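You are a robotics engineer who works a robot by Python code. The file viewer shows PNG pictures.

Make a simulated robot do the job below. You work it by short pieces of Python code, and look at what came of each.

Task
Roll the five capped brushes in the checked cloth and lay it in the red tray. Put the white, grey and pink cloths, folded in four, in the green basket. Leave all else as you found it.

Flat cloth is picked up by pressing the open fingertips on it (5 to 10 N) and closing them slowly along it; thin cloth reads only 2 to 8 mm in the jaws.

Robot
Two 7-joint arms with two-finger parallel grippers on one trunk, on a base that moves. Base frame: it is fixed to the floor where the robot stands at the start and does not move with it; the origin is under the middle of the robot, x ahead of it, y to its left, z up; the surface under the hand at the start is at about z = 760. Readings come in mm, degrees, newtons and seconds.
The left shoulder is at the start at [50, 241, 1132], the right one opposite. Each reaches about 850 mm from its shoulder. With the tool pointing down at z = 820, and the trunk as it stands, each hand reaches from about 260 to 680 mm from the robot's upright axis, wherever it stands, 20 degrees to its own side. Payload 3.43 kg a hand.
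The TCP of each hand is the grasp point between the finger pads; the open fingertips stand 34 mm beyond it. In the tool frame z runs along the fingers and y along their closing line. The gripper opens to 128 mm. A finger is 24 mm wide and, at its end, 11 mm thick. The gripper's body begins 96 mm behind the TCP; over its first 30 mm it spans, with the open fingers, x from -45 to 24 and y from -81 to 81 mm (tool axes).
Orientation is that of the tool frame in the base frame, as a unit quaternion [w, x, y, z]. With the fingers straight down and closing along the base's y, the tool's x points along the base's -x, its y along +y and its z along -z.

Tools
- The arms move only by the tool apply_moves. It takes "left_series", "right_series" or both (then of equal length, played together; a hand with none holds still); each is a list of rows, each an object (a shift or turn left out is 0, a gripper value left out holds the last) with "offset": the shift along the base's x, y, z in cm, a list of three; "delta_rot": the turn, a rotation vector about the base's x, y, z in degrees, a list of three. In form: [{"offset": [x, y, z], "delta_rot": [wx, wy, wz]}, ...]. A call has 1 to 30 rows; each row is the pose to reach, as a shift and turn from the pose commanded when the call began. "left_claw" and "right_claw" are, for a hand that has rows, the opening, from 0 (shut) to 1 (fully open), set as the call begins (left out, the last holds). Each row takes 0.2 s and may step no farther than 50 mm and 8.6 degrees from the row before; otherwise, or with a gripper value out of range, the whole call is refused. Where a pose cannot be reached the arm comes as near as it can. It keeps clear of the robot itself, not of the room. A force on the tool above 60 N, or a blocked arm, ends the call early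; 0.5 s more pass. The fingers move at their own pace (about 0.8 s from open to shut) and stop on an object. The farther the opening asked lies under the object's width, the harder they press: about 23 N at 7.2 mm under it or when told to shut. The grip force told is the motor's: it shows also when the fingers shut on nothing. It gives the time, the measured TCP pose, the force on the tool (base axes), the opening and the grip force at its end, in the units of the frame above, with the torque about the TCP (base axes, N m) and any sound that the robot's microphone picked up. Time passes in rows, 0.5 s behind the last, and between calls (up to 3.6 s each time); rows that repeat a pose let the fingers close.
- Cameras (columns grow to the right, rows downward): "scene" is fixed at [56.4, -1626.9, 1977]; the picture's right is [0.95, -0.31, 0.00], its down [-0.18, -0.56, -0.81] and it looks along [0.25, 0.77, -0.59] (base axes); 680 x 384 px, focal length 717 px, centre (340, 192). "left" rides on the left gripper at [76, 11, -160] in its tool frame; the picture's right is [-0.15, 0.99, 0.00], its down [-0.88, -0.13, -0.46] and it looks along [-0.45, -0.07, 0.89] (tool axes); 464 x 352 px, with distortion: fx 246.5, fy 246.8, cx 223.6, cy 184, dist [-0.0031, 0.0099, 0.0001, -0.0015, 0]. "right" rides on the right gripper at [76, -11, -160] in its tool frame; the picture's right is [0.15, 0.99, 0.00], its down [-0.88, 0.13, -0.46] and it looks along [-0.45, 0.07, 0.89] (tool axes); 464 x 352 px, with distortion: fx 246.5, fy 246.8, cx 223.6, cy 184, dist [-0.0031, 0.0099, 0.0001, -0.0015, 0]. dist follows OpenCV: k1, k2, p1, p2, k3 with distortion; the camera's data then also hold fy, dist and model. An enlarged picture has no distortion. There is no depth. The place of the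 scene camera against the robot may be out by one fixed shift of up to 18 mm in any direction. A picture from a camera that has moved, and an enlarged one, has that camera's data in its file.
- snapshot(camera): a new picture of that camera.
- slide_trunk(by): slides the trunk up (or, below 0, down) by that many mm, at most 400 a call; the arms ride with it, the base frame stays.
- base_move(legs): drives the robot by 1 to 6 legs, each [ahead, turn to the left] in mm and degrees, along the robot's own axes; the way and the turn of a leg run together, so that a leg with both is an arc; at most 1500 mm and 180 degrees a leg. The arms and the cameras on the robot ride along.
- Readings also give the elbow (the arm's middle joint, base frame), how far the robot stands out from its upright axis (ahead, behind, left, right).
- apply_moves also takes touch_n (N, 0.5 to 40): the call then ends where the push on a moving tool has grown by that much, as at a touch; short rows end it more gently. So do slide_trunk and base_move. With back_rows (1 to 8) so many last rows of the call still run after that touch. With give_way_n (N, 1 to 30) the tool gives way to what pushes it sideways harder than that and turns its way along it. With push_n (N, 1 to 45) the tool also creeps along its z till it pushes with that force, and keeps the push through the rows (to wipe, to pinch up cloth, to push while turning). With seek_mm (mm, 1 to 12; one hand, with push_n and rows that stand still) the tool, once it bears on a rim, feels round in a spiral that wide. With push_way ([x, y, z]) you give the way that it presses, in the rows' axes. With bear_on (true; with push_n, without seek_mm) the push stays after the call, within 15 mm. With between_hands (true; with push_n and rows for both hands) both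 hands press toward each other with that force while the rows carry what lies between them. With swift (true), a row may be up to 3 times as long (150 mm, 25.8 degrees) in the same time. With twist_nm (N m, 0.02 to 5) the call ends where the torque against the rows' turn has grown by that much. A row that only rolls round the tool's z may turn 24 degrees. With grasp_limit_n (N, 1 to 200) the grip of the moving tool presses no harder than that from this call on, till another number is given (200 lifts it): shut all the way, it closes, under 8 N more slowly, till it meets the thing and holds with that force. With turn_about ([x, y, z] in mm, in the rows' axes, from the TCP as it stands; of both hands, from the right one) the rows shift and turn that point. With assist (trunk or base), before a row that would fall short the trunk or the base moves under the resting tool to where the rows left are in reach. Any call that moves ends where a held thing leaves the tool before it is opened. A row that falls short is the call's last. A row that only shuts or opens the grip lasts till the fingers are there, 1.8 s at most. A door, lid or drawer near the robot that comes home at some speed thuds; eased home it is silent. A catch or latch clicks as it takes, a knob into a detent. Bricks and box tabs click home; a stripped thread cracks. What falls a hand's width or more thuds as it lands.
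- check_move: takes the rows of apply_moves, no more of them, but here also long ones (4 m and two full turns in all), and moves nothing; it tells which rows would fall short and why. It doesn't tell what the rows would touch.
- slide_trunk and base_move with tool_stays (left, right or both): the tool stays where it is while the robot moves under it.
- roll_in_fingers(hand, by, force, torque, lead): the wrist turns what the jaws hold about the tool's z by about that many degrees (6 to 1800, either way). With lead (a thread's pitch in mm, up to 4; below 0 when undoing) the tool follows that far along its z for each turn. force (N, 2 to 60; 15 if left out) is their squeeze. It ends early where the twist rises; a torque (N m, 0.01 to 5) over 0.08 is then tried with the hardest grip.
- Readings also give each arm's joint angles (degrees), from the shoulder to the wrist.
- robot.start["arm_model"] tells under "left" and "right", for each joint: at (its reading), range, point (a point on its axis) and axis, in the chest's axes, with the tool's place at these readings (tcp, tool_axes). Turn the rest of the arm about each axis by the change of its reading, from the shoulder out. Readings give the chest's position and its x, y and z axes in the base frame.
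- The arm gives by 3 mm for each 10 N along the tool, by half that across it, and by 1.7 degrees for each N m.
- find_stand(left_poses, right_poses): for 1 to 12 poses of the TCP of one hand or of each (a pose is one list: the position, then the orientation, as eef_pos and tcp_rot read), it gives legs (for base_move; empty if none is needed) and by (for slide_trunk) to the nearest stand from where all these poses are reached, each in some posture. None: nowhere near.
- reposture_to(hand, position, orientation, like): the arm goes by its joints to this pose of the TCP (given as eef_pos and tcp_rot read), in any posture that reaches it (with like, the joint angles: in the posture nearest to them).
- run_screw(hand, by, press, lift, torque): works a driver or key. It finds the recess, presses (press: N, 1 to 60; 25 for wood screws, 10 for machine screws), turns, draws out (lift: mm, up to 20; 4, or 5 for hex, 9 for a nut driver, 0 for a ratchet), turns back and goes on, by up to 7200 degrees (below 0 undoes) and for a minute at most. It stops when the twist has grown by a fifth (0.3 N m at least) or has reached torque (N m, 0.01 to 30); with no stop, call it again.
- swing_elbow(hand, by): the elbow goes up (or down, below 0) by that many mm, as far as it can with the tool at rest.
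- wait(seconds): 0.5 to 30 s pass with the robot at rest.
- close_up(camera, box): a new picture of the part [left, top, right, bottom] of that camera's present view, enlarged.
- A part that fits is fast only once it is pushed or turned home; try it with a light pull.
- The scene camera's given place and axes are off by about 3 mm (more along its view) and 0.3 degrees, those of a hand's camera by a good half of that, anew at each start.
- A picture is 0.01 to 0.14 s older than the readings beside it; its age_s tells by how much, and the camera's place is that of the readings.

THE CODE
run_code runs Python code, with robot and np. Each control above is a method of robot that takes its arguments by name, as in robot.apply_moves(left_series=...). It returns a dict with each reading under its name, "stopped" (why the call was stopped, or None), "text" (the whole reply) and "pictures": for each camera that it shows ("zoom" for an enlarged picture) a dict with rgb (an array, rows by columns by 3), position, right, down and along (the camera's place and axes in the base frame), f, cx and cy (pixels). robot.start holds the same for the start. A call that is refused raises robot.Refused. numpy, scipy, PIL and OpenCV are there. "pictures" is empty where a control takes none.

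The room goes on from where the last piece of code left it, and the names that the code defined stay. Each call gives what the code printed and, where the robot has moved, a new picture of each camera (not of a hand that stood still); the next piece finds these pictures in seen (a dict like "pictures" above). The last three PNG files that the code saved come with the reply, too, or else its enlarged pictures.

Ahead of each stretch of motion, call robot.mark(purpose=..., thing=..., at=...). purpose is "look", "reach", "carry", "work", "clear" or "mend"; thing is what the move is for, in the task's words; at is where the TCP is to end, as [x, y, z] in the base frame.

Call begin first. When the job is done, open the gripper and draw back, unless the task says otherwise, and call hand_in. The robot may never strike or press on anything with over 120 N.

Request:
begin()

```text
The code runs in /workdir/runs/start0.
time: 0.0
left_eef_pos: [434.0, -76.8, 1193.7]
left_tcp_rot: [0.0, -0.001, 1.0, -0.001]
left_force: [0.0, 0.0, 0.0]
left_moment: [0.0, 0.0, 0.0]
left_finger_gap: 128.1
left_gripper_force: 0.0
left_joint angles: [134.9, -12.6, -106.5, 44.0, -41.0, 104.7, -123.3]
left_elbow: [265.0, 155.0, 1339.0]
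right_eef_pos: [264.7, -394.0, 1230.6]
right_tcp_rot: [-0.002, -0.001, 1.0, 0.002]
right_force: [0.0, 0.0, 0.0]
right_moment: [0.0, 0.0, 0.0]
right_finger_gap: 128.1
right_gripper_force: 0.0
right_joint angles: [19.2, 135.4, 11.3, 99.1, -38.3, 110.0, -164.7]
right_elbow: [-5.0, -456.0, 1350.0]
trunk travel left (down, up): [-303.0, 98.0]
robot x, y, heading: [-0.1, -1.2, -0.0]
stands out: [480.0, 280.0, 300.0, 520.0]
chest position: [-0.0, -0.0, 1132.2]
chest axes: [[1.0, 0.0, 0.0], [0.0, 1.0, 0.0], [0.0, 0.0, 1.0]]
at 0 s; pictures: scene, right, left
```

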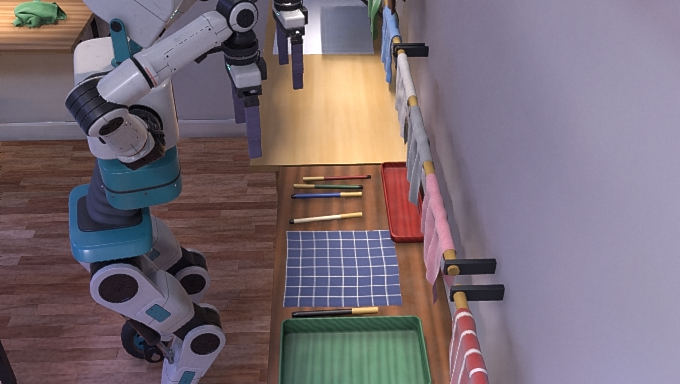

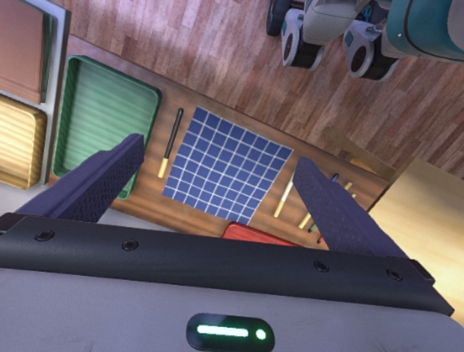

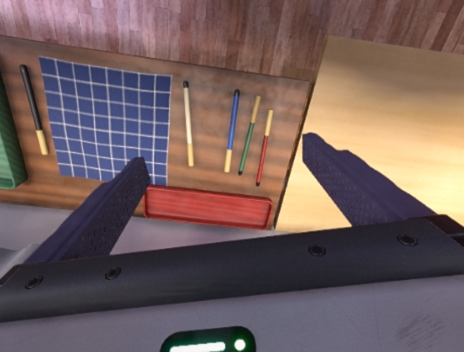

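```python
import numpy as np
from PIL import Image
print(robot.start.keys())
for k,v in robot.start['pictures'].items():
    print(k,{kk:(vv if kk!='rgb' else vv.shape) for kk,vv in v.items()})
print(robot.start['arm_model'])
print(robot.start['text'])
a=robot.close_up(camera='scene',box=[260,150,460,330])
b=robot.close_up(camera='scene',box=[350,0,520,190])
c=robot.close_up(camera='scene',box=[380,150,540,384])
```

```text
dict_keys(['stopped', 'text', 'time', 'left_eef_pos', 'left_tcp_rot', 'left_force', 'left_moment', 'left_finger_gap', 'left_gripper_force', 'left_joint angles', 'left_elbow', 'right_eef_pos', 'right_tcp_rot', 'right_force', 'right_moment', 'right_finger_gap', 'right_gripper_force', 'right_joint angles', 'right_elbow', 'trunk travel left (down, up)', 'robot x, y, heading', 'stands out', 'chest position', 'chest axes', 'pictures', 'arm_model'])
scene {'position': array([   56.4, -1626.9,  1977. ]), 'right': array([ 0.9522, -0.3056,  0.    ]), 'down': array([-0.1804, -0.562 , -0.8073]), 'along': array([ 0.2467,  0.7686, -0.5902]), 'f': 716.6, 'cx': 340.0, 'cy': 192.0, 'age_s': 0.1, 'rgb': (384, 680, 3)}
right {'position': array([ 189.2, -405.1, 1391.5]), 'right': array([-0.1489,  0.9888,  0.0052]), 'down': array([0.8809, 0.1303, 0.455 ]), 'along': array([ 0.4493,  0.0724, -0.8905]), 'f': 246.5, 'cx': 223.6, 'cy': 184.0, 'fy': 246.8, 'dist': array([-0.0031,  0.0099,  0.0001, -0.0015,  0.    ]), 'model': 'radial', 'age_s': 0.101, 'rgb': (352, 464, 3)}
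left {'position': array([ 358.8,  -64.9, 1353.3]), 'right': array([1.439e-01, 9.896e-01, 3.000e-04]), 'down': array([ 0.8807, -0.1281,  0.4561]), 'along': array([ 0.4514, -0.0654, -0.89  ]), 'f': 246.5, 'cx': 223.6, 'cy': 184.0, 'fy': 246.8, 'dist': array([-0.0031,  0.0099,  0.0001, -0.0015,  0.    ]), 'model': 'radial', 'age_s': 0.096, 'rgb': (352, 464, 3)}
{'left': {'at': [134.94, -12.57, -106.49, 44.02, -40.98, 104.68, -123.35], 'range': [[-66.0, 170.0], [-23.0, 147.0], [-147.0, 147.0], [2.0, 144.0], [-164.0, 164.0], [-115.0, 115.0], [-172.0, 172.0]], 'point': [[50.0, 176.7, 0.0], [50.0, 241.1, 0.0], [114.3, 220.9, 64.1], [265.2, 155.0, 206.8], [325.3, 88.0, 245.7], [434.2, -76.6, 297.5], [434.1, -76.7, 242.5]], 'axis': [[0.0, -1.0, 0.0], [-0.7064, 0.0, 0.7079], [-0.6909, 0.2176, -0.6894], [0.721, 0.2771, -0.6351], [-0.5336, 0.8068, -0.2538], [0.8342, 0.5514, -0.001], [0.0007, 0.0009, 1.0]], 'slides': [False, False, False, False, False, False, False], 'tcp': [434.0, -76.8, 61.5], 'tool_axes': [[-1.0, -0.002, 0.0007], [-0.002, 1.0, -0.0009], [-0.0007, -0.0009, -1.0]]}, 'right': {'at': [19.18, 135.37, 11.33, 99.07, -38.29, 110.02, -164.68], 'range': [[-66.0, 170.0], [-23.0, 147.0], [-147.0, 147.0], [2.0, 144.0], [-164.0, 164.0], [-115.0, 115.0], [-172.0, 172.0]], 'point': [[50.0, -176.8, 0.0], [50.0, -241.2, 0.0], [28.3, -306.5, 62.5], [-4.9, -456.1, 217.4], [80.3, -445.7, 264.8], [265.3, -395.0, 334.4], [265.1, -394.7, 279.4]], 'axis': [[0.0, -1.0, 0.0], [-0.9445, 0.0, -0.3286], [-0.2338, -0.7026, 0.6721], [-0.4118, 0.6978, 0.5861], [0.9066, 0.2488, 0.3409], [-0.2662, 0.9639, 0.0046], [-0.0027, 0.004, -1.0]], 'slides': [False, False, False, False, False, False, False], 'tcp': [264.6, -394.0, 98.4], 'tool_axes': [[-1.0, -0.0022, 0.0027], [-0.0022, 1.0, 0.004], [-0.0027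, 0.004, -1.0]]}}
time: 0.0
left_eef_pos: [434.0, -76.8, 1193.7]
left_tcp_rot: [0.0, -0.001, 1.0, -0.001]
left_force: [0.0, 0.0, 0.0]
left_moment: [0.0, 0.0, 0.0]
left_finger_gap: 128.1
left_gripper_force: 0.0
left_joint angles: [134.9, -12.6, -106.5, 44.0, -41.0, 104.7, -123.3]
left_elbow: [265.0, 155.0, 1339.0]
right_eef_pos: [264.7, -394.0, 1230.6]
right_tcp_rot: [-0.002, -0.001, 1.0, 0.002]
right_force: [0.0, 0.0, 0.0]
right_moment: [0.0, 0.0, 0.0]
right_finger_gap: 128.1
right_gripper_force: 0.0
right_joint angles: [19.2, 135.4, 11.3, 99.1, -38.3, 110.0, -164.7]
right_elbow: [-5.0, -456.0, 1350.0]
trunk travel left (down, up): [-303.0, 98.0]
robot x, y, heading: [-0.1, -1.2, -0.0]
stands out: [480.0, 280.0, 300.0, 520.0]
chest position: [-0.0, -0.0, 1132.2]
chest axes: [[1.0, 0.0, 0.0], [0.0, 1.0, 0.0], [0.0, 0.0, 1.0]]
at 0 s; pictures: 002_zoom.png, 003_zoom.png, 004_zoom.png
```

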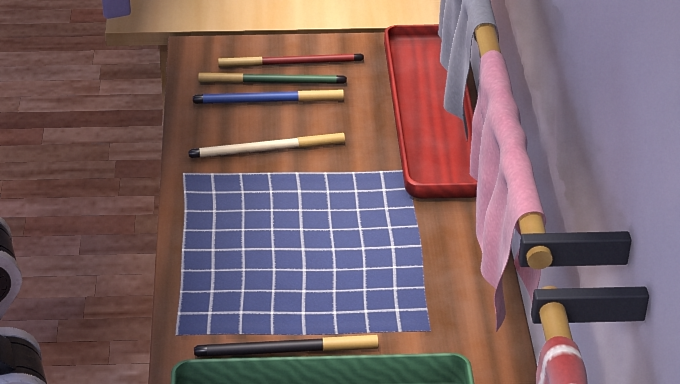

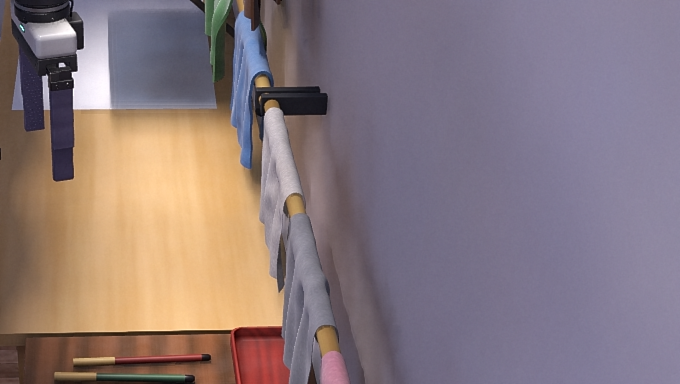

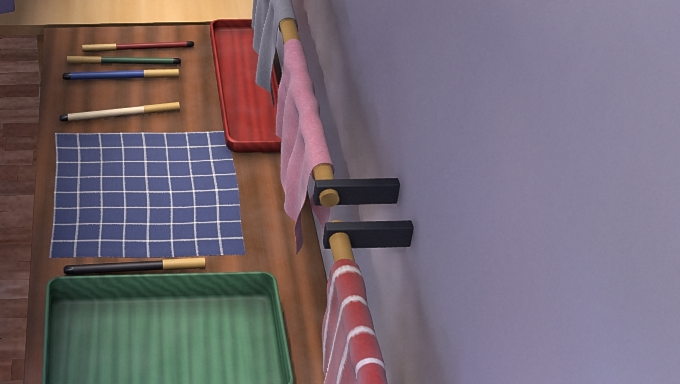

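```python
P0=robot.start['pictures']
Zs=a['pictures']['zoom']; print({k:v for k,v in Zs.items() if k!='rgb'})
l1=robot.close_up(camera='left',box=[0,20,330,270])
r1=robot.close_up(camera='right',box=[0,0,400,300])
s1=robot.close_up(camera='scene',box=[0,0,680,384])
for q in (l1,r1,s1):
    Z=q['pictures']['zoom']; print({k:(v if k!='rgb' else v.shape) for k,v in Z.items()})
```

```text
{'position': array([   56.4, -1626.9,  1977. ]), 'right': array([ 0.9522, -0.3056,  0.    ]), 'down': array([-0.1804, -0.562 , -0.8073]), 'along': array([ 0.2467,  0.7686, -0.5902]), 'f': 1528.6, 'cx': 297.3, 'cy': 89.6, 'age_s': 0.1}
{'position': array([ 358.8,  -64.9, 1353.3]), 'right': array([1.439e-01, 9.896e-01, 3.000e-04]), 'down': array([ 0.8807, -0.1281,  0.4561]), 'along': array([ 0.4514, -0.0654, -0.89  ]), 'f': 348.3, 'cx': 313.3, 'cy': 232.1, 'age_s': 0.096, 'rgb': (354, 464, 3)}
{'position': array([ 189.2, -405.1, 1391.5]), 'right': array([-0.1489,  0.9888,  0.0052]), 'down': array([0.8809, 0.1303, 0.455 ]), 'along': array([ 0.4493,  0.0724, -0.8905]), 'f': 287.0, 'cx': 258.1, 'cy': 214.9, 'age_s': 0.101, 'rgb': (354, 464, 3)}
{'position': array([   56.4, -1626.9,  1977. ]), 'right': array([ 0.9522, -0.3056,  0.    ]), 'down': array([-0.1804, -0.562 , -0.8073]), 'along': array([ 0.2467,  0.7686, -0.5902]), 'f': 716.6, 'cx': 340.0, 'cy': 192.0, 'age_s': 0.1, 'rgb': (384, 680, 3)}
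at 0 s; pictures: 005_zoom.png, 006_zoom.png, 007_zoom.png
```

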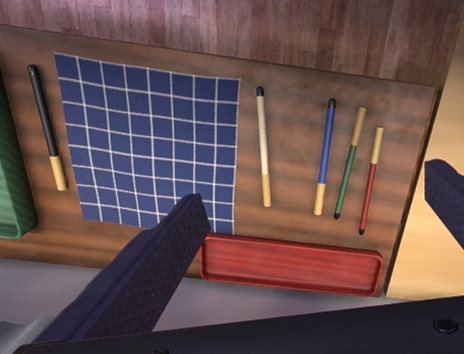

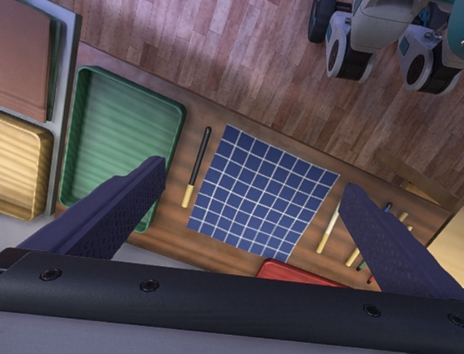

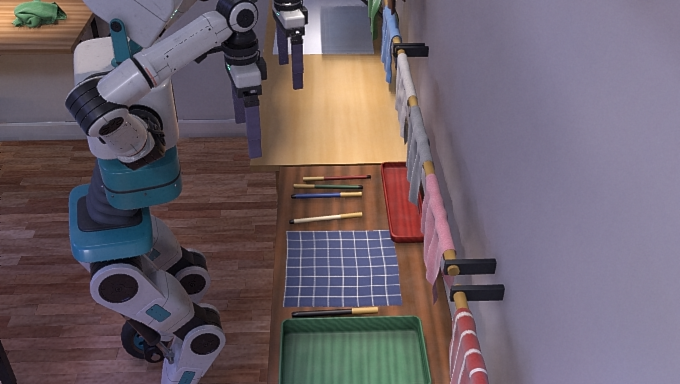

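```python
import cv2
from scipy.spatial.transform import Rotation as Rot
np.set_printoptions(precision=1,suppress=True,linewidth=150)
def ray(p,u,v):
    if 'dist' in p and p['dist'] is not None:
        K=np.array([[p['f'],0,p['cx']],[0,p.get('fy',p['f']),p['cy']],[0,0,1.]])
        x,y=cv2.undistortPoints(np.array([[[u,v]]],float),K,np.array(p['dist'],float))[0,0]
    else:
        x=(u-p['cx'])/p['f']; y=(v-p['cy'])/p.get('fy',p['f'])
    d=np.array(p['right'])*x+np.array(p['down'])*y+np.array(p['along'])
    return np.array(p['position'],float),d/np.linalg.norm(d)
def onz(p,u,v,z):
    o,d=ray(p,u,v); return o+d*(z-o[2])/d[2]
def onx(p,u,v,x):
    o,d=ray(p,u,v); return o+d*(x-o[0])/d[0]
def ony(p,u,v,y):
    o,d=ray(p,u,v); return o+d*(y-o[1])/d[1]
def proj(p,P):
    q=np.atleast_2d(np.array(P,float))-p['position']
    z=q@p['along']; x=q@p['right']/z; y=q@p['down']/z
    if 'dist' in p:
        k1,k2,p1,p2,k3=p['dist']; r2=x*x+y*y; c=1+k1*r2+k2*r2**2+k3*r2**3
        x,y=x*c+2*p1*x*y+p2*(r2+2*x*x), y*c+p1*(r2+2*y*y)+2*p2*x*y
    return np.squeeze(np.c_[x*p['f']+p['cx'],y*p.get('fy',p['f'])+p['cy']])
def tri(*obs):
    A=np.zeros((3,3));b=np.zeros(3);rs=[]
    for p,u,v in obs:
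        o,d=ray(p,u,v); M=np.eye(3)-np.outer(d,d); A+=M;b+=M@o;rs.append((o,M))
    X=np.linalg.solve(A,b)
    return X,[round(float(np.linalg.norm(M@(X-o))),1) for o,M in rs]
def ortho(p,z,x0,x1,y0,y1,s=1.5,name=None,grid=50):
    # top view: image up = +x, image left = +y
    xs=np.arange(x1,x0,-1/s); ys=np.arange(y1,y0,-1/s)
    X,Y=np.meshgrid(xs,ys,indexing='ij')
    uv=proj(p,np.c_[X.ravel(),Y.ravel(),np.full(X.size,z)]).reshape(X.shape+(2,)).astype(np.float32)
    im=cv2.remap(np.ascontiguousarray(p['rgb']),uv[...,0]-0.5,uv[...,1]-0.5,cv2.INTER_CUBIC)
    if grid:
        ov=im.copy()
        for x in np.arange(np.ceil(x0/grid)*grid,x1,grid):
            r=int(round((x1-x)*s)); cv2.line(ov,(0,r),(im.shape[1],r),(255,255,0),1); cv2.putText(im,str(int(x)),(2,r-2),0,0.4,(255,255,0),1);cv2.putText(ov,str(int(x)),(2,r-2),0,0.4,(255,255,0),1)
        for y in np.arange(np.ceil(y0/grid)*grid,y1,grid):
            c=int(round((y1-y)*s)); cv2.line(ov,(c,0),(c,im.shape[0]),(255,255,0),1); cv2.putText(im,str(int(y)),(c+2,12),0,0.4,(255,255,0),1);cv2.putText(ov,str(int(y)),(c+2,12),0,0.4,(255,255,0),1)
        im=cv2.addWeighted(im,0.7,ov,0.3,0)
    if name: Image.fromarray(im).save(name)
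    return im
Zl=l1['pictures']['zoom'];Zr=r1['pictures']['zoom']
print('near right',tri((Zl,54.5,53),(Zr,226,124),(Zs,177,333)))
print('near left',tri((Zl,241,79),(Zr,339,173),(Zs,183,173)))
print('far right',tri((Zl,82,218),(Zr,187,227),(Zs,430,331)))
print('near right LR',tri((Zl,54.5,53),(Zr,226,124)))
print('near left LR',tri((Zl,241,79),(Zr,339,173)))
print('far right LR',tri((Zl,82,218),(Zr,187,227)))
```

```text
near right (array([ 300.1, -449. ,  770.1]), [3.5, 4.0, 4.2])
near left (array([ 373.5, -182.5,  768. ]), [4.5, 5.8, 4.2])
far right (array([ 563.9, -525.6,  767.9]), [1.5, 1.2, 0.7])
near right LR (array([ 302.4, -453.2,  759.8]), [0.9, 0.9])
near left LR (array([ 376.9, -182.9,  751.1]), [1.0, 1.0])
far right LR (array([ 563.2, -524.6,  770. ]), [1.2, 1.2])
at 0 s; pictures: none, as the robot has not moved
```

```python
ortho(P0['scene'],760,150,950,-1000,500,s=0.9,name='o1.png',grid=100)
ortho(P0['left'],760,150,950,-1000,500,s=0.9,name='o2.png',grid=100)
ortho(P0['right'],760,150,950,-1000,500,s=0.9,name='o3.png',grid=100)
```

```text
at 0 s; pictures: o1.png, o2.png, o3.png
```

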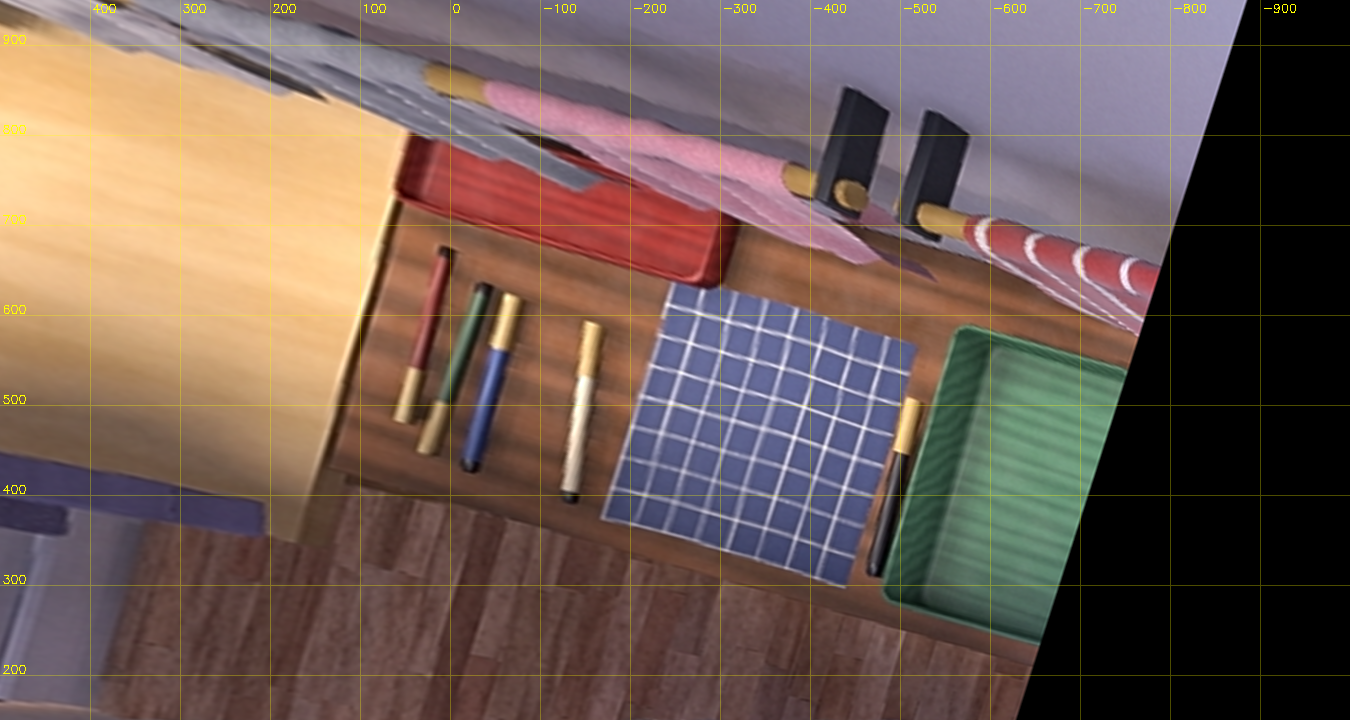

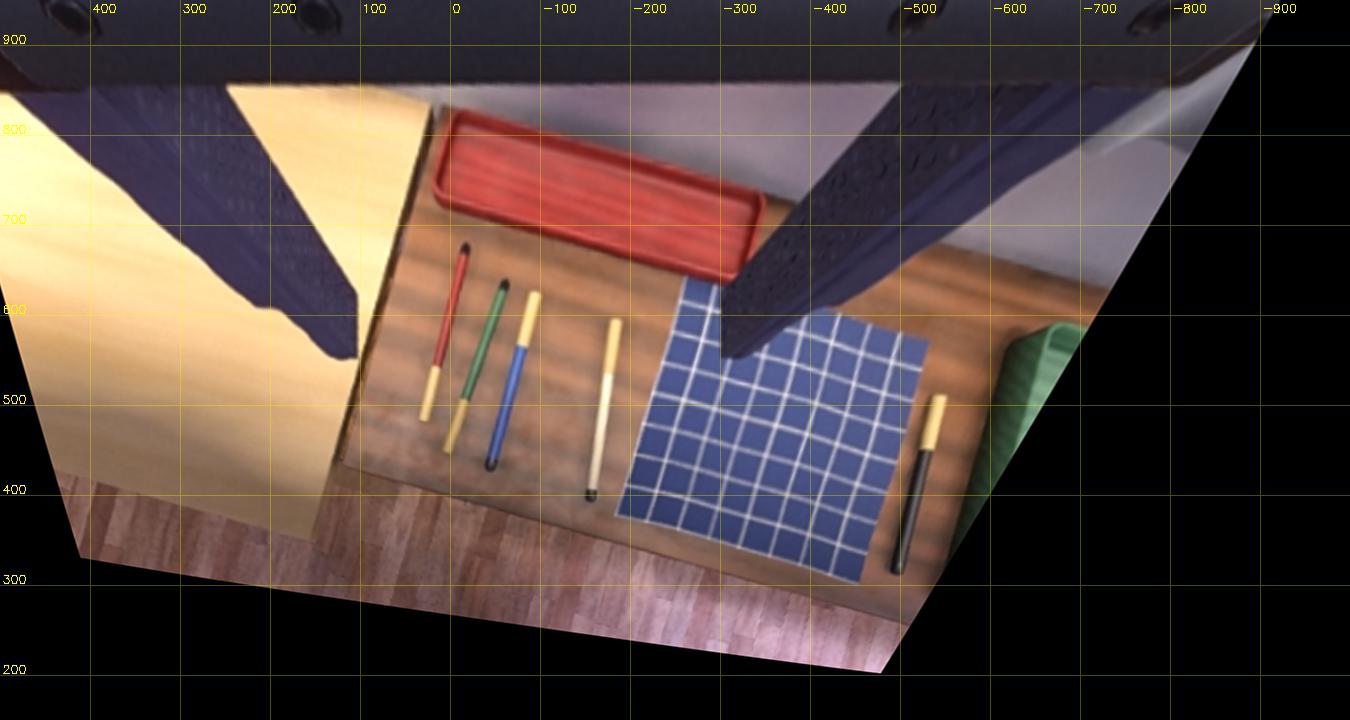

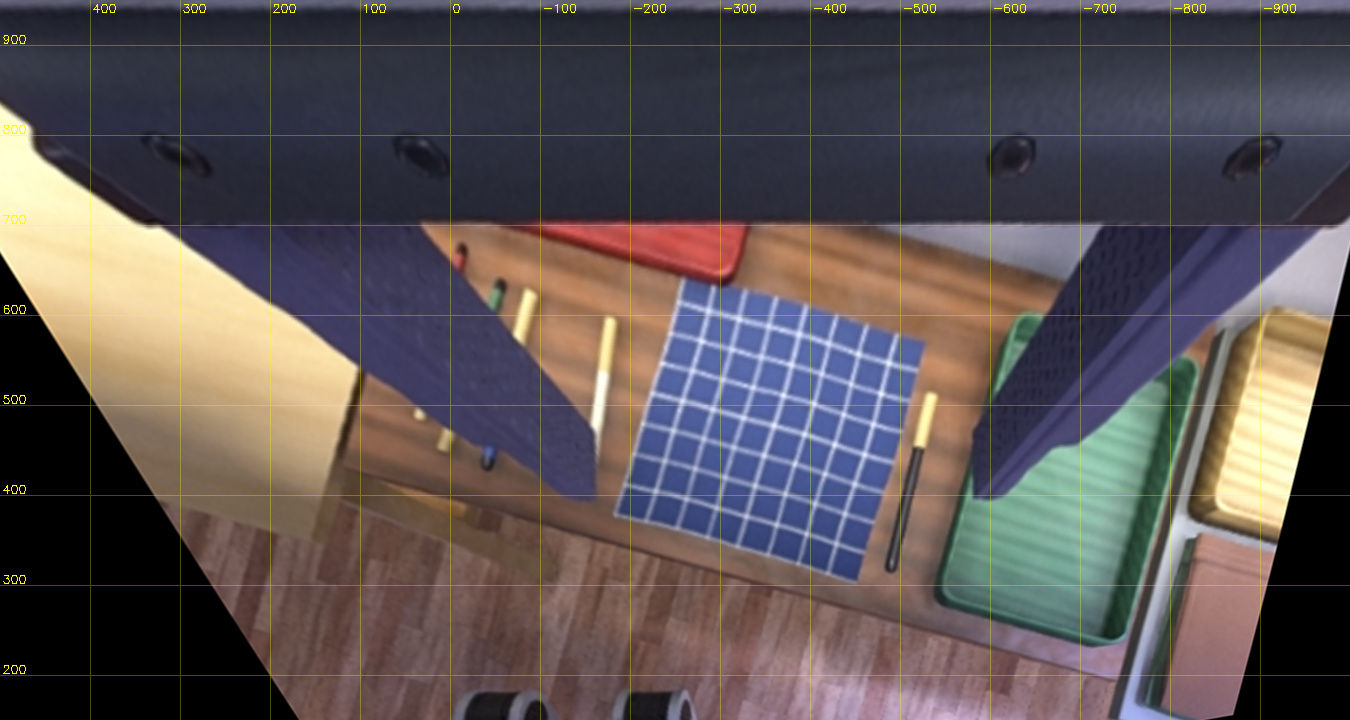

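```python
def up(im,k): return np.array(Image.fromarray(im).resize((im.shape[1]*k,im.shape[0]*k),Image.BICUBIC))
def zoom(cam,box,name=None,k=1):
    z=robot.close_up(camera=cam,box=box)['pictures']['zoom']
    if name: Image.fromarray(up(z['rgb'],k) if k>1 else z['rgb']).save(name)
    return z
z1=zoom('scene',[400,220,530,320],'z1.png',2)
z2=zoom('scene',[380,100,500,260],'z2.png',2)
z3=zoom('scene',[350,20,470,150],'z3.png',2)
```

```text
at 0 s; pictures: z1.png, z2.png, z3.png
```

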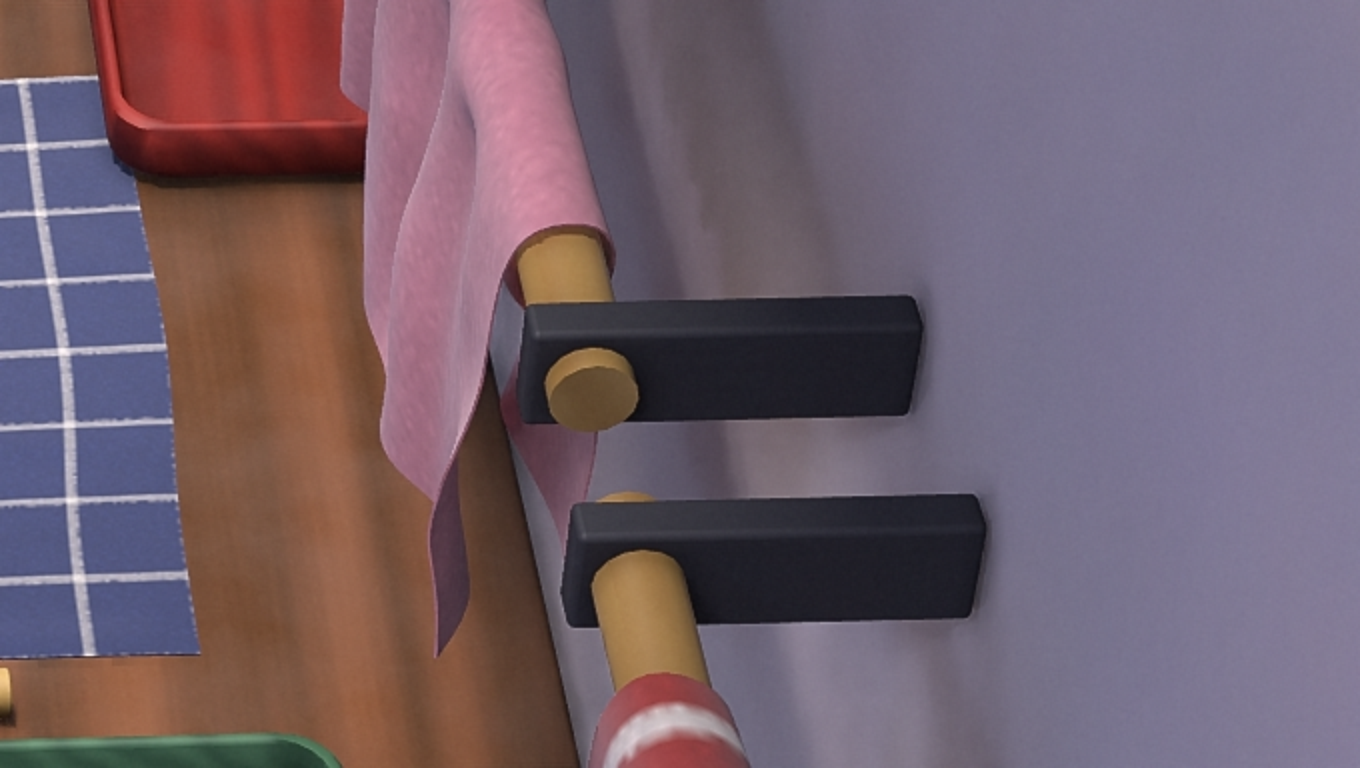

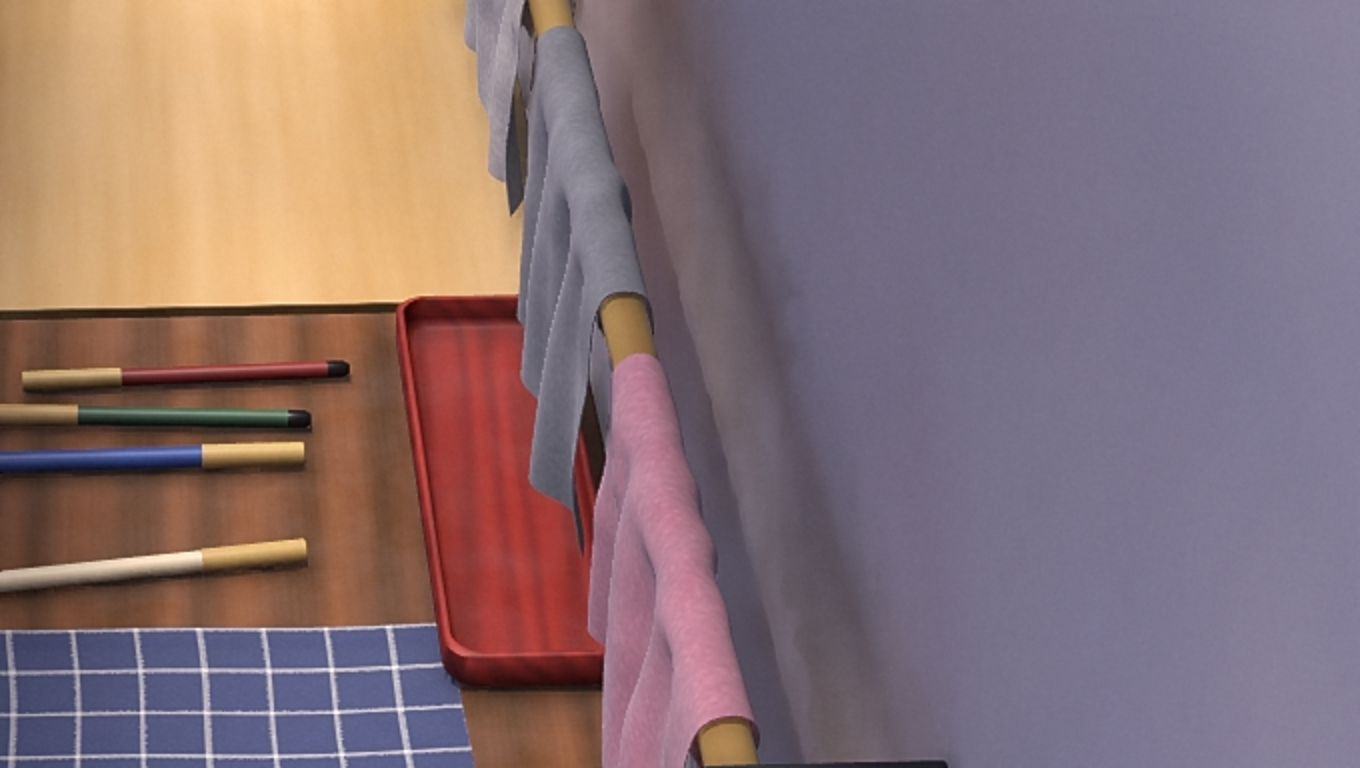

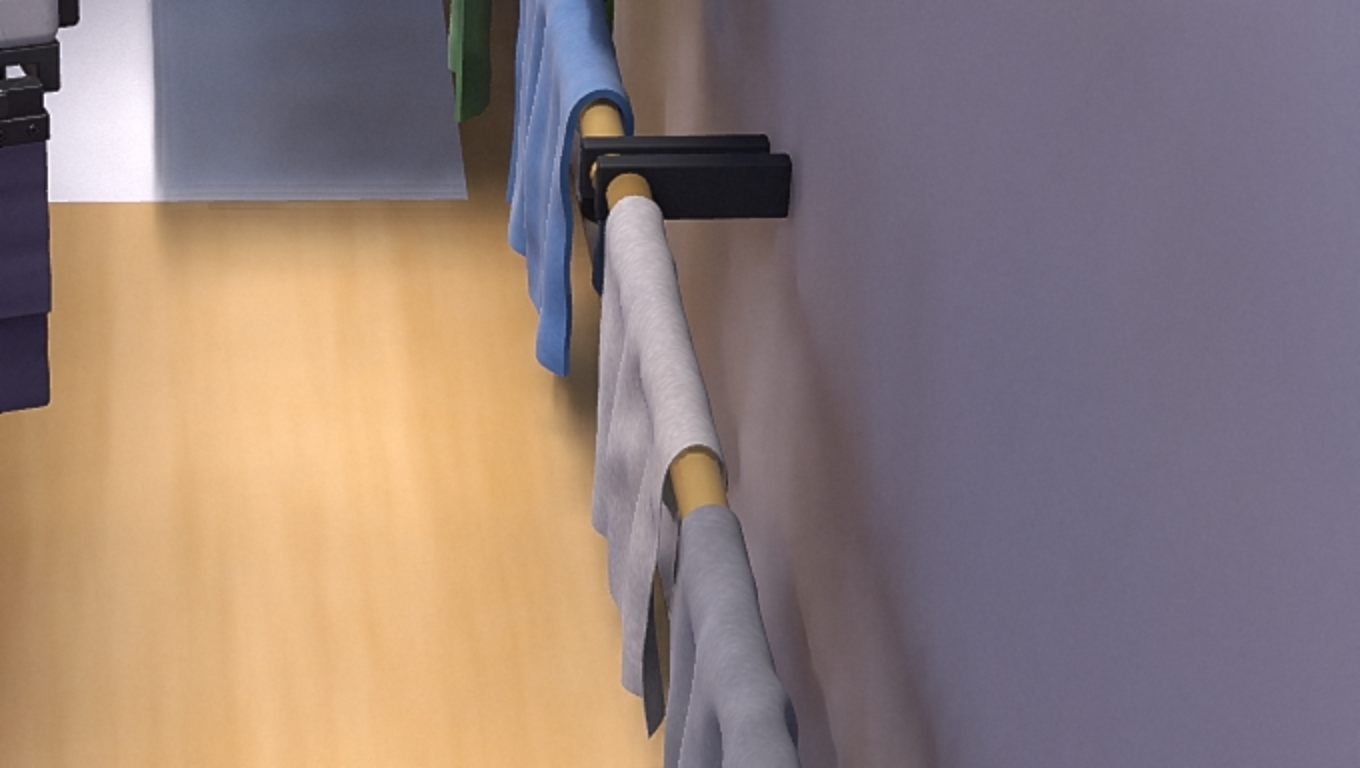

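```python
c1=zoom('scene',[275,220,415,325],'c1.png',2)
c2=zoom('left',[10,45,190,195],'c2.png',2)
c3=zoom('right',[150,95,305,235],'c3.png',2)
```

```text
at 0 s; pictures: c1.png, c2.png, c3.png
```

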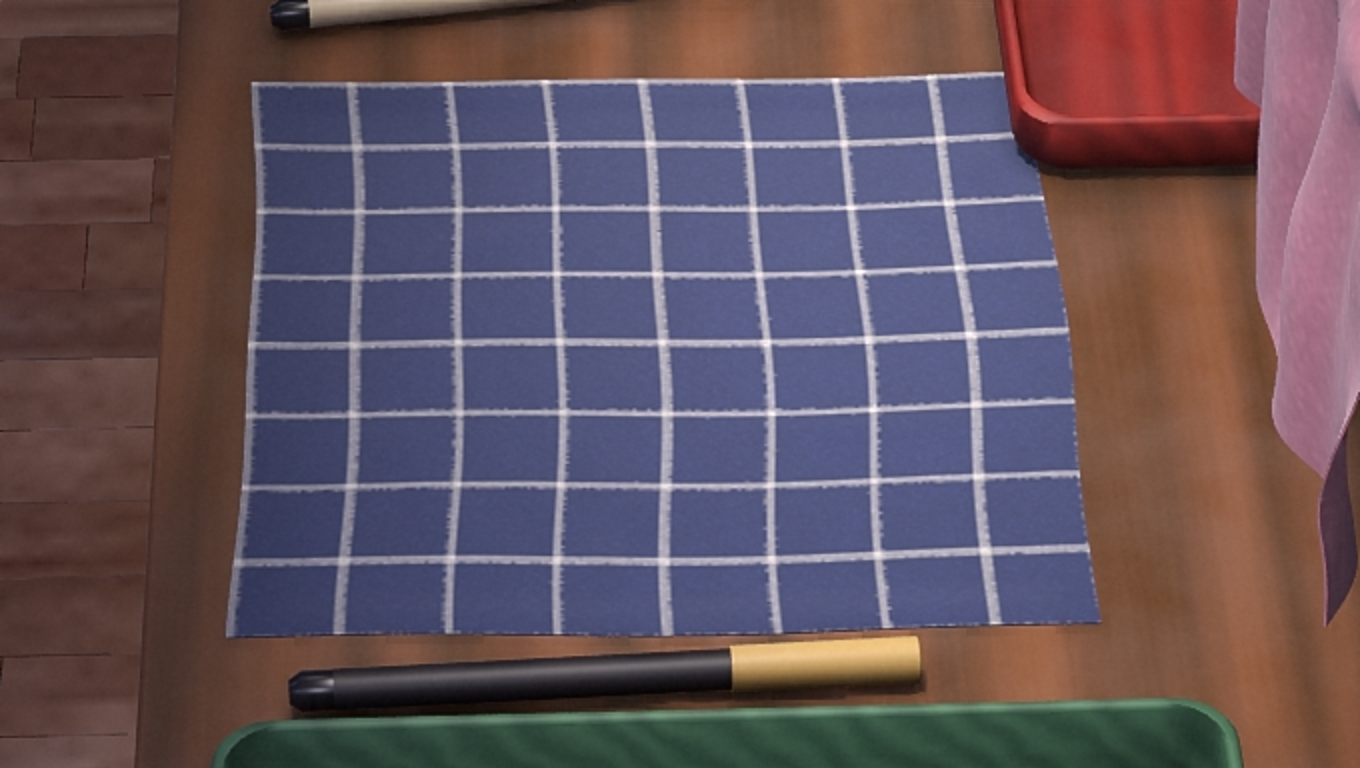

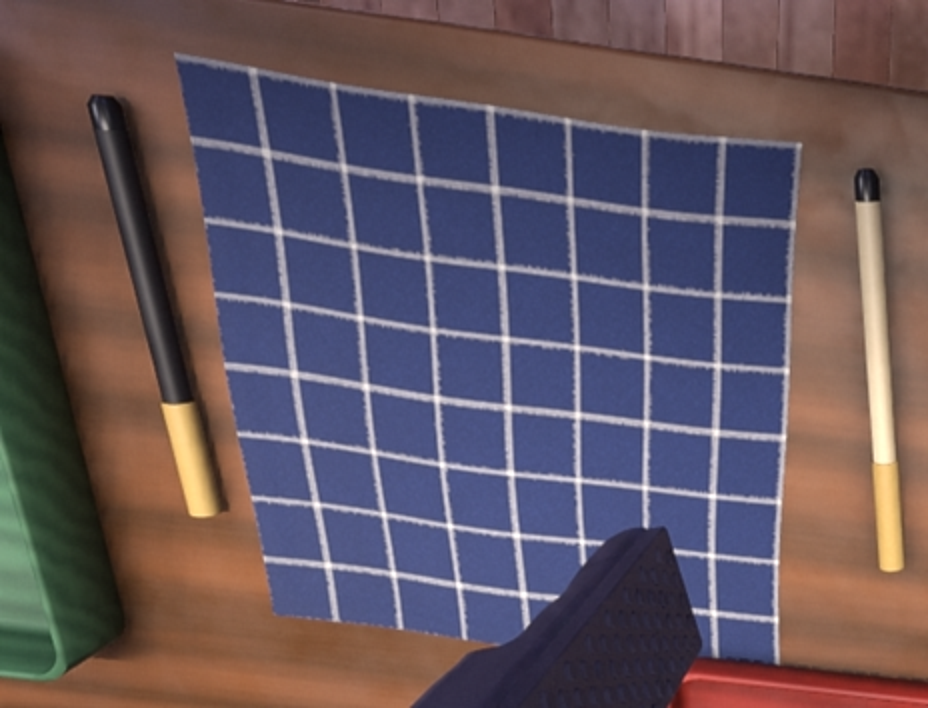

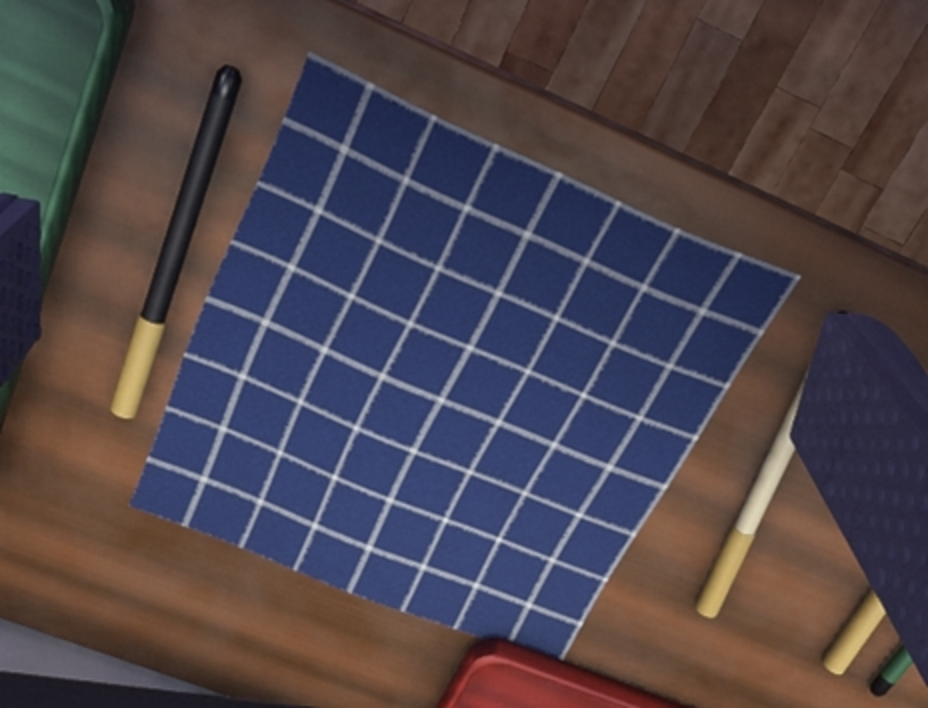

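```python
d1=zoom('scene',[280,155,430,245],'d1.png',2)
d2=zoom('left',[165,70,295,195],'d2.png',2)
d3=zoom('left',[130,150,295,250],'d3.png',2)
```

```text
at 0 s; pictures: d1.png, d2.png, d3.png
```

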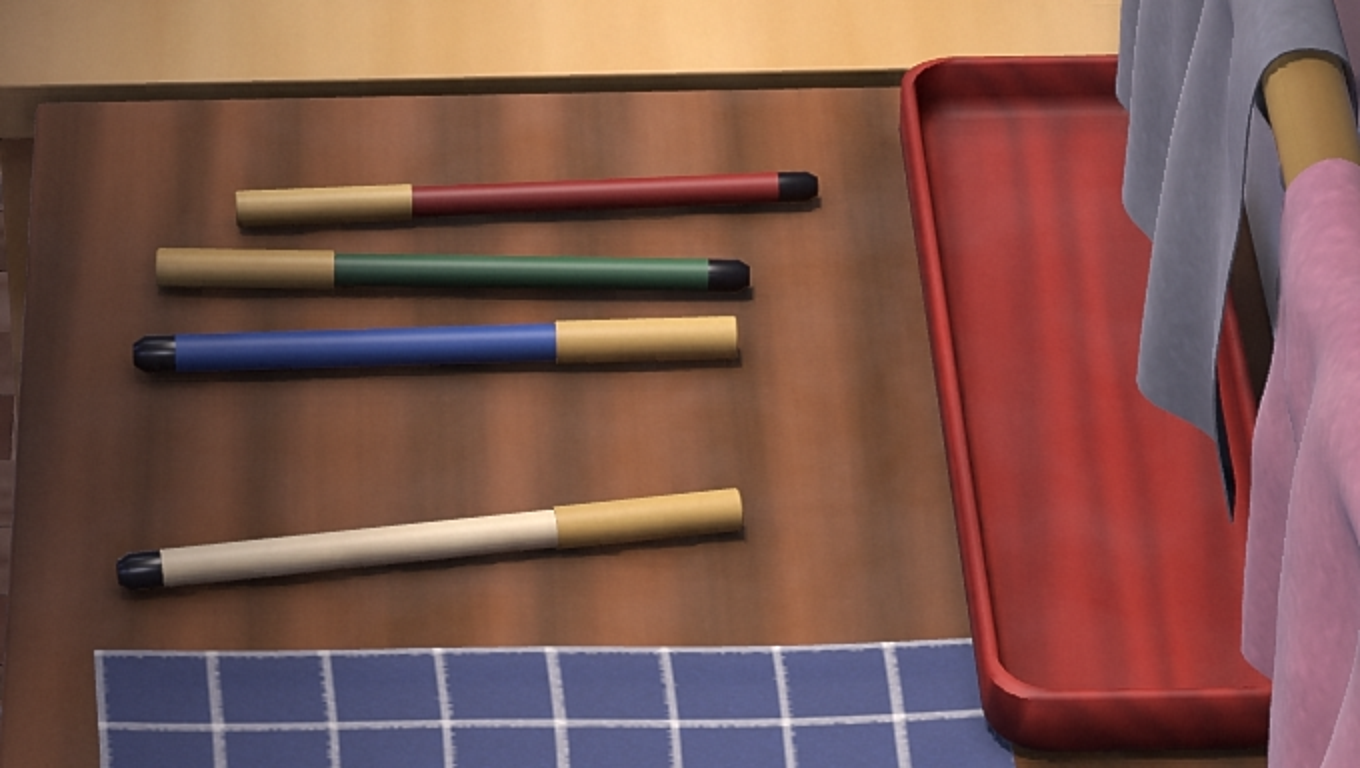

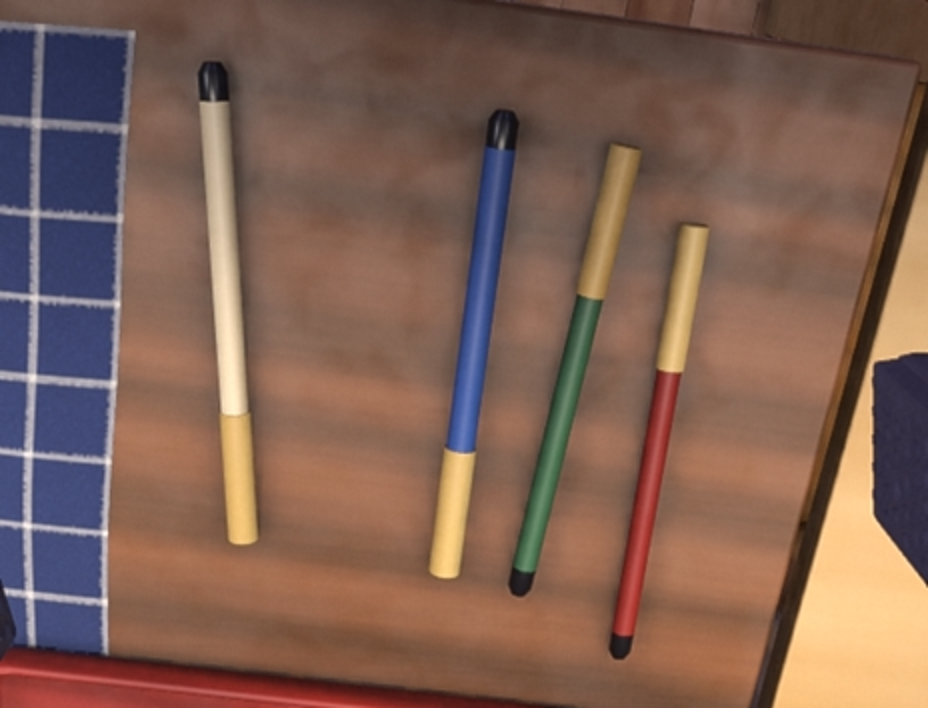

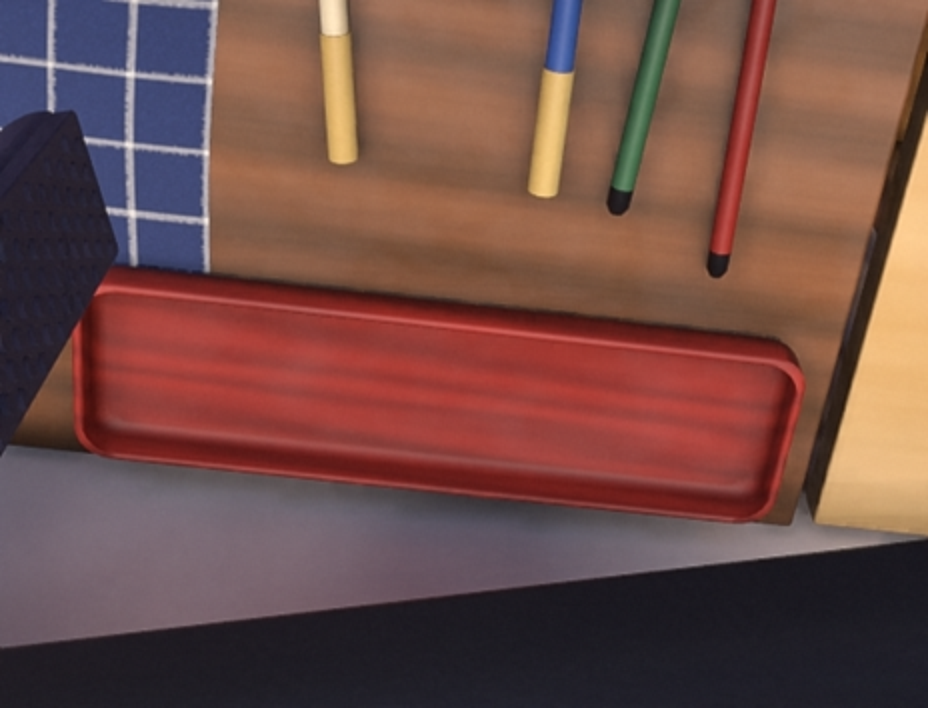

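```python
from scipy.optimize import least_squares
pts={'NR':[(c1,226,637),(c2,174,53),(c3,308,53)],
'NL':[(c1,252,82),(c2,802,143),(c3,801,276)],
'FR':[(c1,1101,623),(c2,273,614),(c3,131,506)],
'mid':[(c1,666,342),(c2,508,408),(c3,441,401)],
'bkcap':[(c1,731,668),(c2,177,403),(c3,152,321)],
'whcap':[(d1,555,528),(c2,885,463),(c3,744,532)],
'blcap':[(d1,556,342),(d2,460,451)],
'grcap':[(d1,334,270),(d2,591,296)],
'rdcap':[(d1,412,201),(d2,669,371)],
}
for k,v in pts.items():
    print(k,[onz(p,u/2,w/2,761 if k in('NR','NL','FR','mid') else 767) for p,u,w in v], tri(*[(p,u/2,w/2) for p,u,w in v[1:]]) if len(v)>2 else '')
```

```text
NR [array([ 296.1, -439.9,  761. ]), array([ 300.1, -453. ,  761. ]), array([ 301.8, -451.5,  761. ])] (array([ 300.8, -451.1,  764.2]), [0.4, 0.4])
NL [array([ 374.1, -168.8,  761. ]), array([ 377.1, -181.7,  761. ]), array([ 376.8, -181.8,  761. ])] (array([ 377. , -181.7,  760.6]), [0.1, 0.1])
FR [array([ 567. , -520.3,  761. ]), array([ 570.4, -532.2,  761. ]), array([ 569.4, -527.5,  761. ])] (array([ 567.3, -526.9,  766.6]), [1.2, 1.2])
mid [array([ 474.7, -349.2,  761. ]), array([ 477.3, -361. ,  761. ]), array([ 476.9, -359.8,  761. ])] (array([ 476.6, -360. ,  762.5]), [0.4, 0.4])
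bkcap [array([ 444.7, -508.3,  767. ]), array([ 449.4, -523.4,  767. ]), array([ 450.3, -519.4,  767. ])] (array([ 448.2, -518.5,  773. ]), [0.4, 0.4])
whcap [array([ 527.9, -161. ,  767. ]), array([ 532.2, -174.1,  767. ]), array([ 531.3, -173.4,  767. ])] (array([ 531.5, -173.7,  767.6]), [0.5, 0.5])
blcap [array([558.9, -65.6, 767. ]), array([562.7, -79.7, 767. ])] 
grcap [array([499.9,  -3.6, 767. ]), array([503.3, -16.5, 767. ])] 
rdcap [array([536.8,  27.3, 767. ]), array([540. ,  13.7, 767. ])]
at 0 s; pictures: none, as the robot has not moved
```

```python
SH=np.array([3.3,-12.8,0])
def S(p):
    q=dict(p); q['position']=np.array([56.4,-1626.9,1977.])+SH; return q
# table edges
fe=[onz(c2,350/2,10/2,760),onz(d2,918/2,63/2,760),onz(S(c1),135/2,760/2,760),onz(S(d1),37/2,105/2,760),onz(c3,345/2,2/2,760)]
print(fe)
be=[onz(d3,10/2,446/2,760),onz(d3,791/2,524/2,760),onz(S(z1),580/2,765/2,760),onz(S(z1),490/2,350/2,760)]
print(be)
for E in (fe,be):
    E=np.array(E); k=np.polyfit(E[:,1],E[:,0],1); print(np.degrees(np.arctan(k[0])),k[1])
TH=-15.8
RT=Rot.from_euler('z',TH,degrees=True).as_matrix()
def T(P): return np.array(P,float)@RT   # base->table
def B(P): return np.array(P,float)@RT.T
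def onu(p,a,b,u):
    o,d=ray(p,a,b); o=T(o);d=T(d); return o+d*(u-o[0])/d[0]
def onv(p,a,b,v):
    o,d=ray(p,a,b); o=T(o);d=T(d); return o+d*(v-o[1])/d[1]
def tz(p,a,b,z): return T(onz(p,a,b,z))
print(T(fe),T(be))
print('cloth',tz(c3,154,26.5,761),tz(c3,400.5,138,761),tz(c3,65.5,253,761),tz(c3,282,329,761))
br={'black':[(c3,229,67),(c3,123,416)],'black_s':[(S(c1),289,691),(S(c1),920,659)],
'white':[(d2,212,62),(d2,243,543)],'white_s':[(S(d1),117,573),(S(d1),741,510)],
'blue':[(d2,504,110),(d2,444,577)],'blue_s':[(S(d1),133,355),(S(d1),737,338)],
'green':[(d2,626,146),(d2,519,596)],'green_s':[(S(d1),156,268),(S(d1),750,275)],
'red':[(d2,694,225),(d2,619,659)],'red_s':[(S(d1),236,208),(S(d1),818,186)]}
for k,v in br.items():
    A,Bq=[tz(p,u/2,w/2,767) for p,u,w in v]; print(k,A,Bq,(A+Bq)/2,np.linalg.norm(A-Bq).round(1),np.degrees(np.arctan2(*(Bq-A)[[1,0]])).round(1))
print('bracket wall end',onu(S(z1),918/2,300/2,801),onu(S(z1),910/2,412/2,801),onu(S(z3),790/2,157/2,801),onu(S(z3),788/2,216/2,801))
```

```text
[array([ 295.3, -368. ,  760. ]), array([432.6, 119.5, 760. ]), array([ 259.2, -495.2,  760. ]), array([433.5, 121.2, 760. ]), array([ 275.8, -436.4,  760. ])]
[array([ 725.5, -386.5,  760. ]), array([833.6,   8.9, 760. ]), array([ 662.2, -610.4,  760. ]), array([ 713.2, -431.6,  760. ])]
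15.767936771263763 399.0770350857424
15.426630030156781 831.5575099802661
[[ 384.3 -273.7  760. ]
 [ 383.7  232.8  760. ]
 [ 384.3 -405.9  760. ]
 [ 384.1  234.7  760. ]
 [ 384.2 -344.9  760. ]] [[ 803.3 -174.4  760. ]
 [ 799.7  235.5  760. ]
 [ 803.4 -407.   760. ]
 [ 803.7 -221.1  760. ]]
cloth [ 413.3 -352.3  761. ] [412.1 -72.3 761. ] [ 691.5 -352.5  761. ] [685.4 -74.6 761. ]
black [ 434.  -384.7  767. ] [ 634.8 -374.1  767. ] [ 534.4 -379.4  767. ] 201.1 3.0
black_s [ 432.5 -384.6  767. ] [ 633.5 -377.6  767. ] [ 533.  -381.1  767. ] 201.2 2.0
white [419.  -41.3 767. ] [619.4 -14.9 767. ] [519.2 -28.1 767. ] 202.1 7.5
white_s [418.9 -40.9 767. ] [618.5 -15.4 767. ] [518.7 -28.1 767. ] 201.3 7.3
blue [421.5  73.8 767. ] [624.2  77.9 767. ] [522.8  75.8 767. ] 202.8 1.2
blue_s [421.6  75.2 767. ] [622.8  77.7 767. ] [522.2  76.5 767. ] 201.2 0.7
green [428.4 124.1 767. ] [629.2 113.6 767. ] [528.8 118.8 767. ] 201.1 -3.0
green_s [428.3 124.5 767. ] [629.3 113.5 767. ] [528.8 119.  767. ] 201.3 -3.1
red [454.9 157.6 767. ] [655.5 165.8 767. ] [555.2 161.7 767. ] 200.8 2.4
red_s [455.2 158.9 767. ] [656.  165.1 767. ] [555.6 162.  767. ] 200.9 1.8
bracket wall end [ 801.  -654.7 1165.5] [ 801.  -662.4 1139.1] [ 801.   195.9 1164.5] [ 801.   188.8 1139. ]
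at 0 s; pictures: none, as the robot has not moved
```

```python
print('rail end',tz(S(z1),592/2,396/2,1152),tz(S(z1),546/2,396/2,1152),tz(S(z1),638/2,396/2,1152))
print('rail far',tz(S(z3),629/2,195/2,1152))
UR=743
print('pink right top',tz(S(z1),565/2,226/2,1163),'pink left top',tz(S(z2),636/2,355/2,1163))
print('grey right top',tz(S(z2),625/2,293/2,1163),'grey left top',tz(S(z2),560/2,28/2,1163))
print('white right top',tz(S(z3),695/2,446/2,1163),'white left top',tz(S(z3),635/2,198/2,1163))
for nm,p,a_,b_,v in [('pink front corner',z1,437,657,-620),('pink back corner',z1,563,538,-620),('grey fc',z2,583,555,-335),('white fc',z3,650,737,-55)]:
    print(nm,onv(S(p),a_/2,b_/2,v))
# tray
for z in (775,782,790):
    print(z,'tray',tz(S(d1),985/2,680/2,z),tz(S(d1),905/2,80/2,z),tz(S(d1),1150/2,692/2,z),tz(S(d1),1000/2,58/2,z), '|',tz(d3,400/2,312/2,z),tz(d3,400/2,490/2,z),tz(d3,76/2,380/2,z),tz(d3,795/2,430/2,z))
e1=zoom('right',[40,40,180,210],'e1.png',2)
e2=zoom('scene',[265,300,445,384],'e2.png',2)
```

```text
rail end [ 727.4 -668.7 1152. ] [ 717.3 -668.3 1152. ] [ 737.6 -669.  1152. ]
rail far [ 727.9  185.5 1152. ]
pink right top [ 727.5 -624.2 1163. ] pink left top [ 725.8 -394.3 1163. ]
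grey right top [ 727.4 -347.9 1163. ] grey left top [ 727.1 -118.7 1163. ]
white right top [ 727.2  -69.2 1163. ] white left top [ 727.2  159.1 1163. ]
pink front corner [ 709.9 -620.  1023. ]
pink back corner [ 736.9 -620.  1061.7]
grey fc [ 721.1 -335.  1011.3]
white fc [ 718.5  -55.  1016.8]
775 tray [ 687.8 -113.1  775. ] [690.1 217.6 775. ] [ 737.9 -120.6  775. ] [724.8 230.3 775. ] | [689.8  18.2 775. ] [793.6  27.5 775. ] [ 748.5 -135.6  775. ] [731.2 219.7 775. ]
782 tray [ 686.7 -121.5  782. ] [689.  207.2 782. ] [ 736.6 -129.   782. ] [723.5 219.9 782. ] | [685.9  18.4 782. ] [788.4  27.6 782. ] [ 743.9 -133.6  782. ] [726.8 217.5 782. ]
790 tray [ 685.5 -131.2  790. ] [687.8 195.4 790. ] [ 735.  -138.6  790. ] [722.  207.9 790. ] | [681.4  18.6 790. ] [782.4  27.7 790. ] [ 738.5 -131.2  790. ] [721.7 214.9 790. ]
at 0 s; pictures: e1.png, e2.png
```

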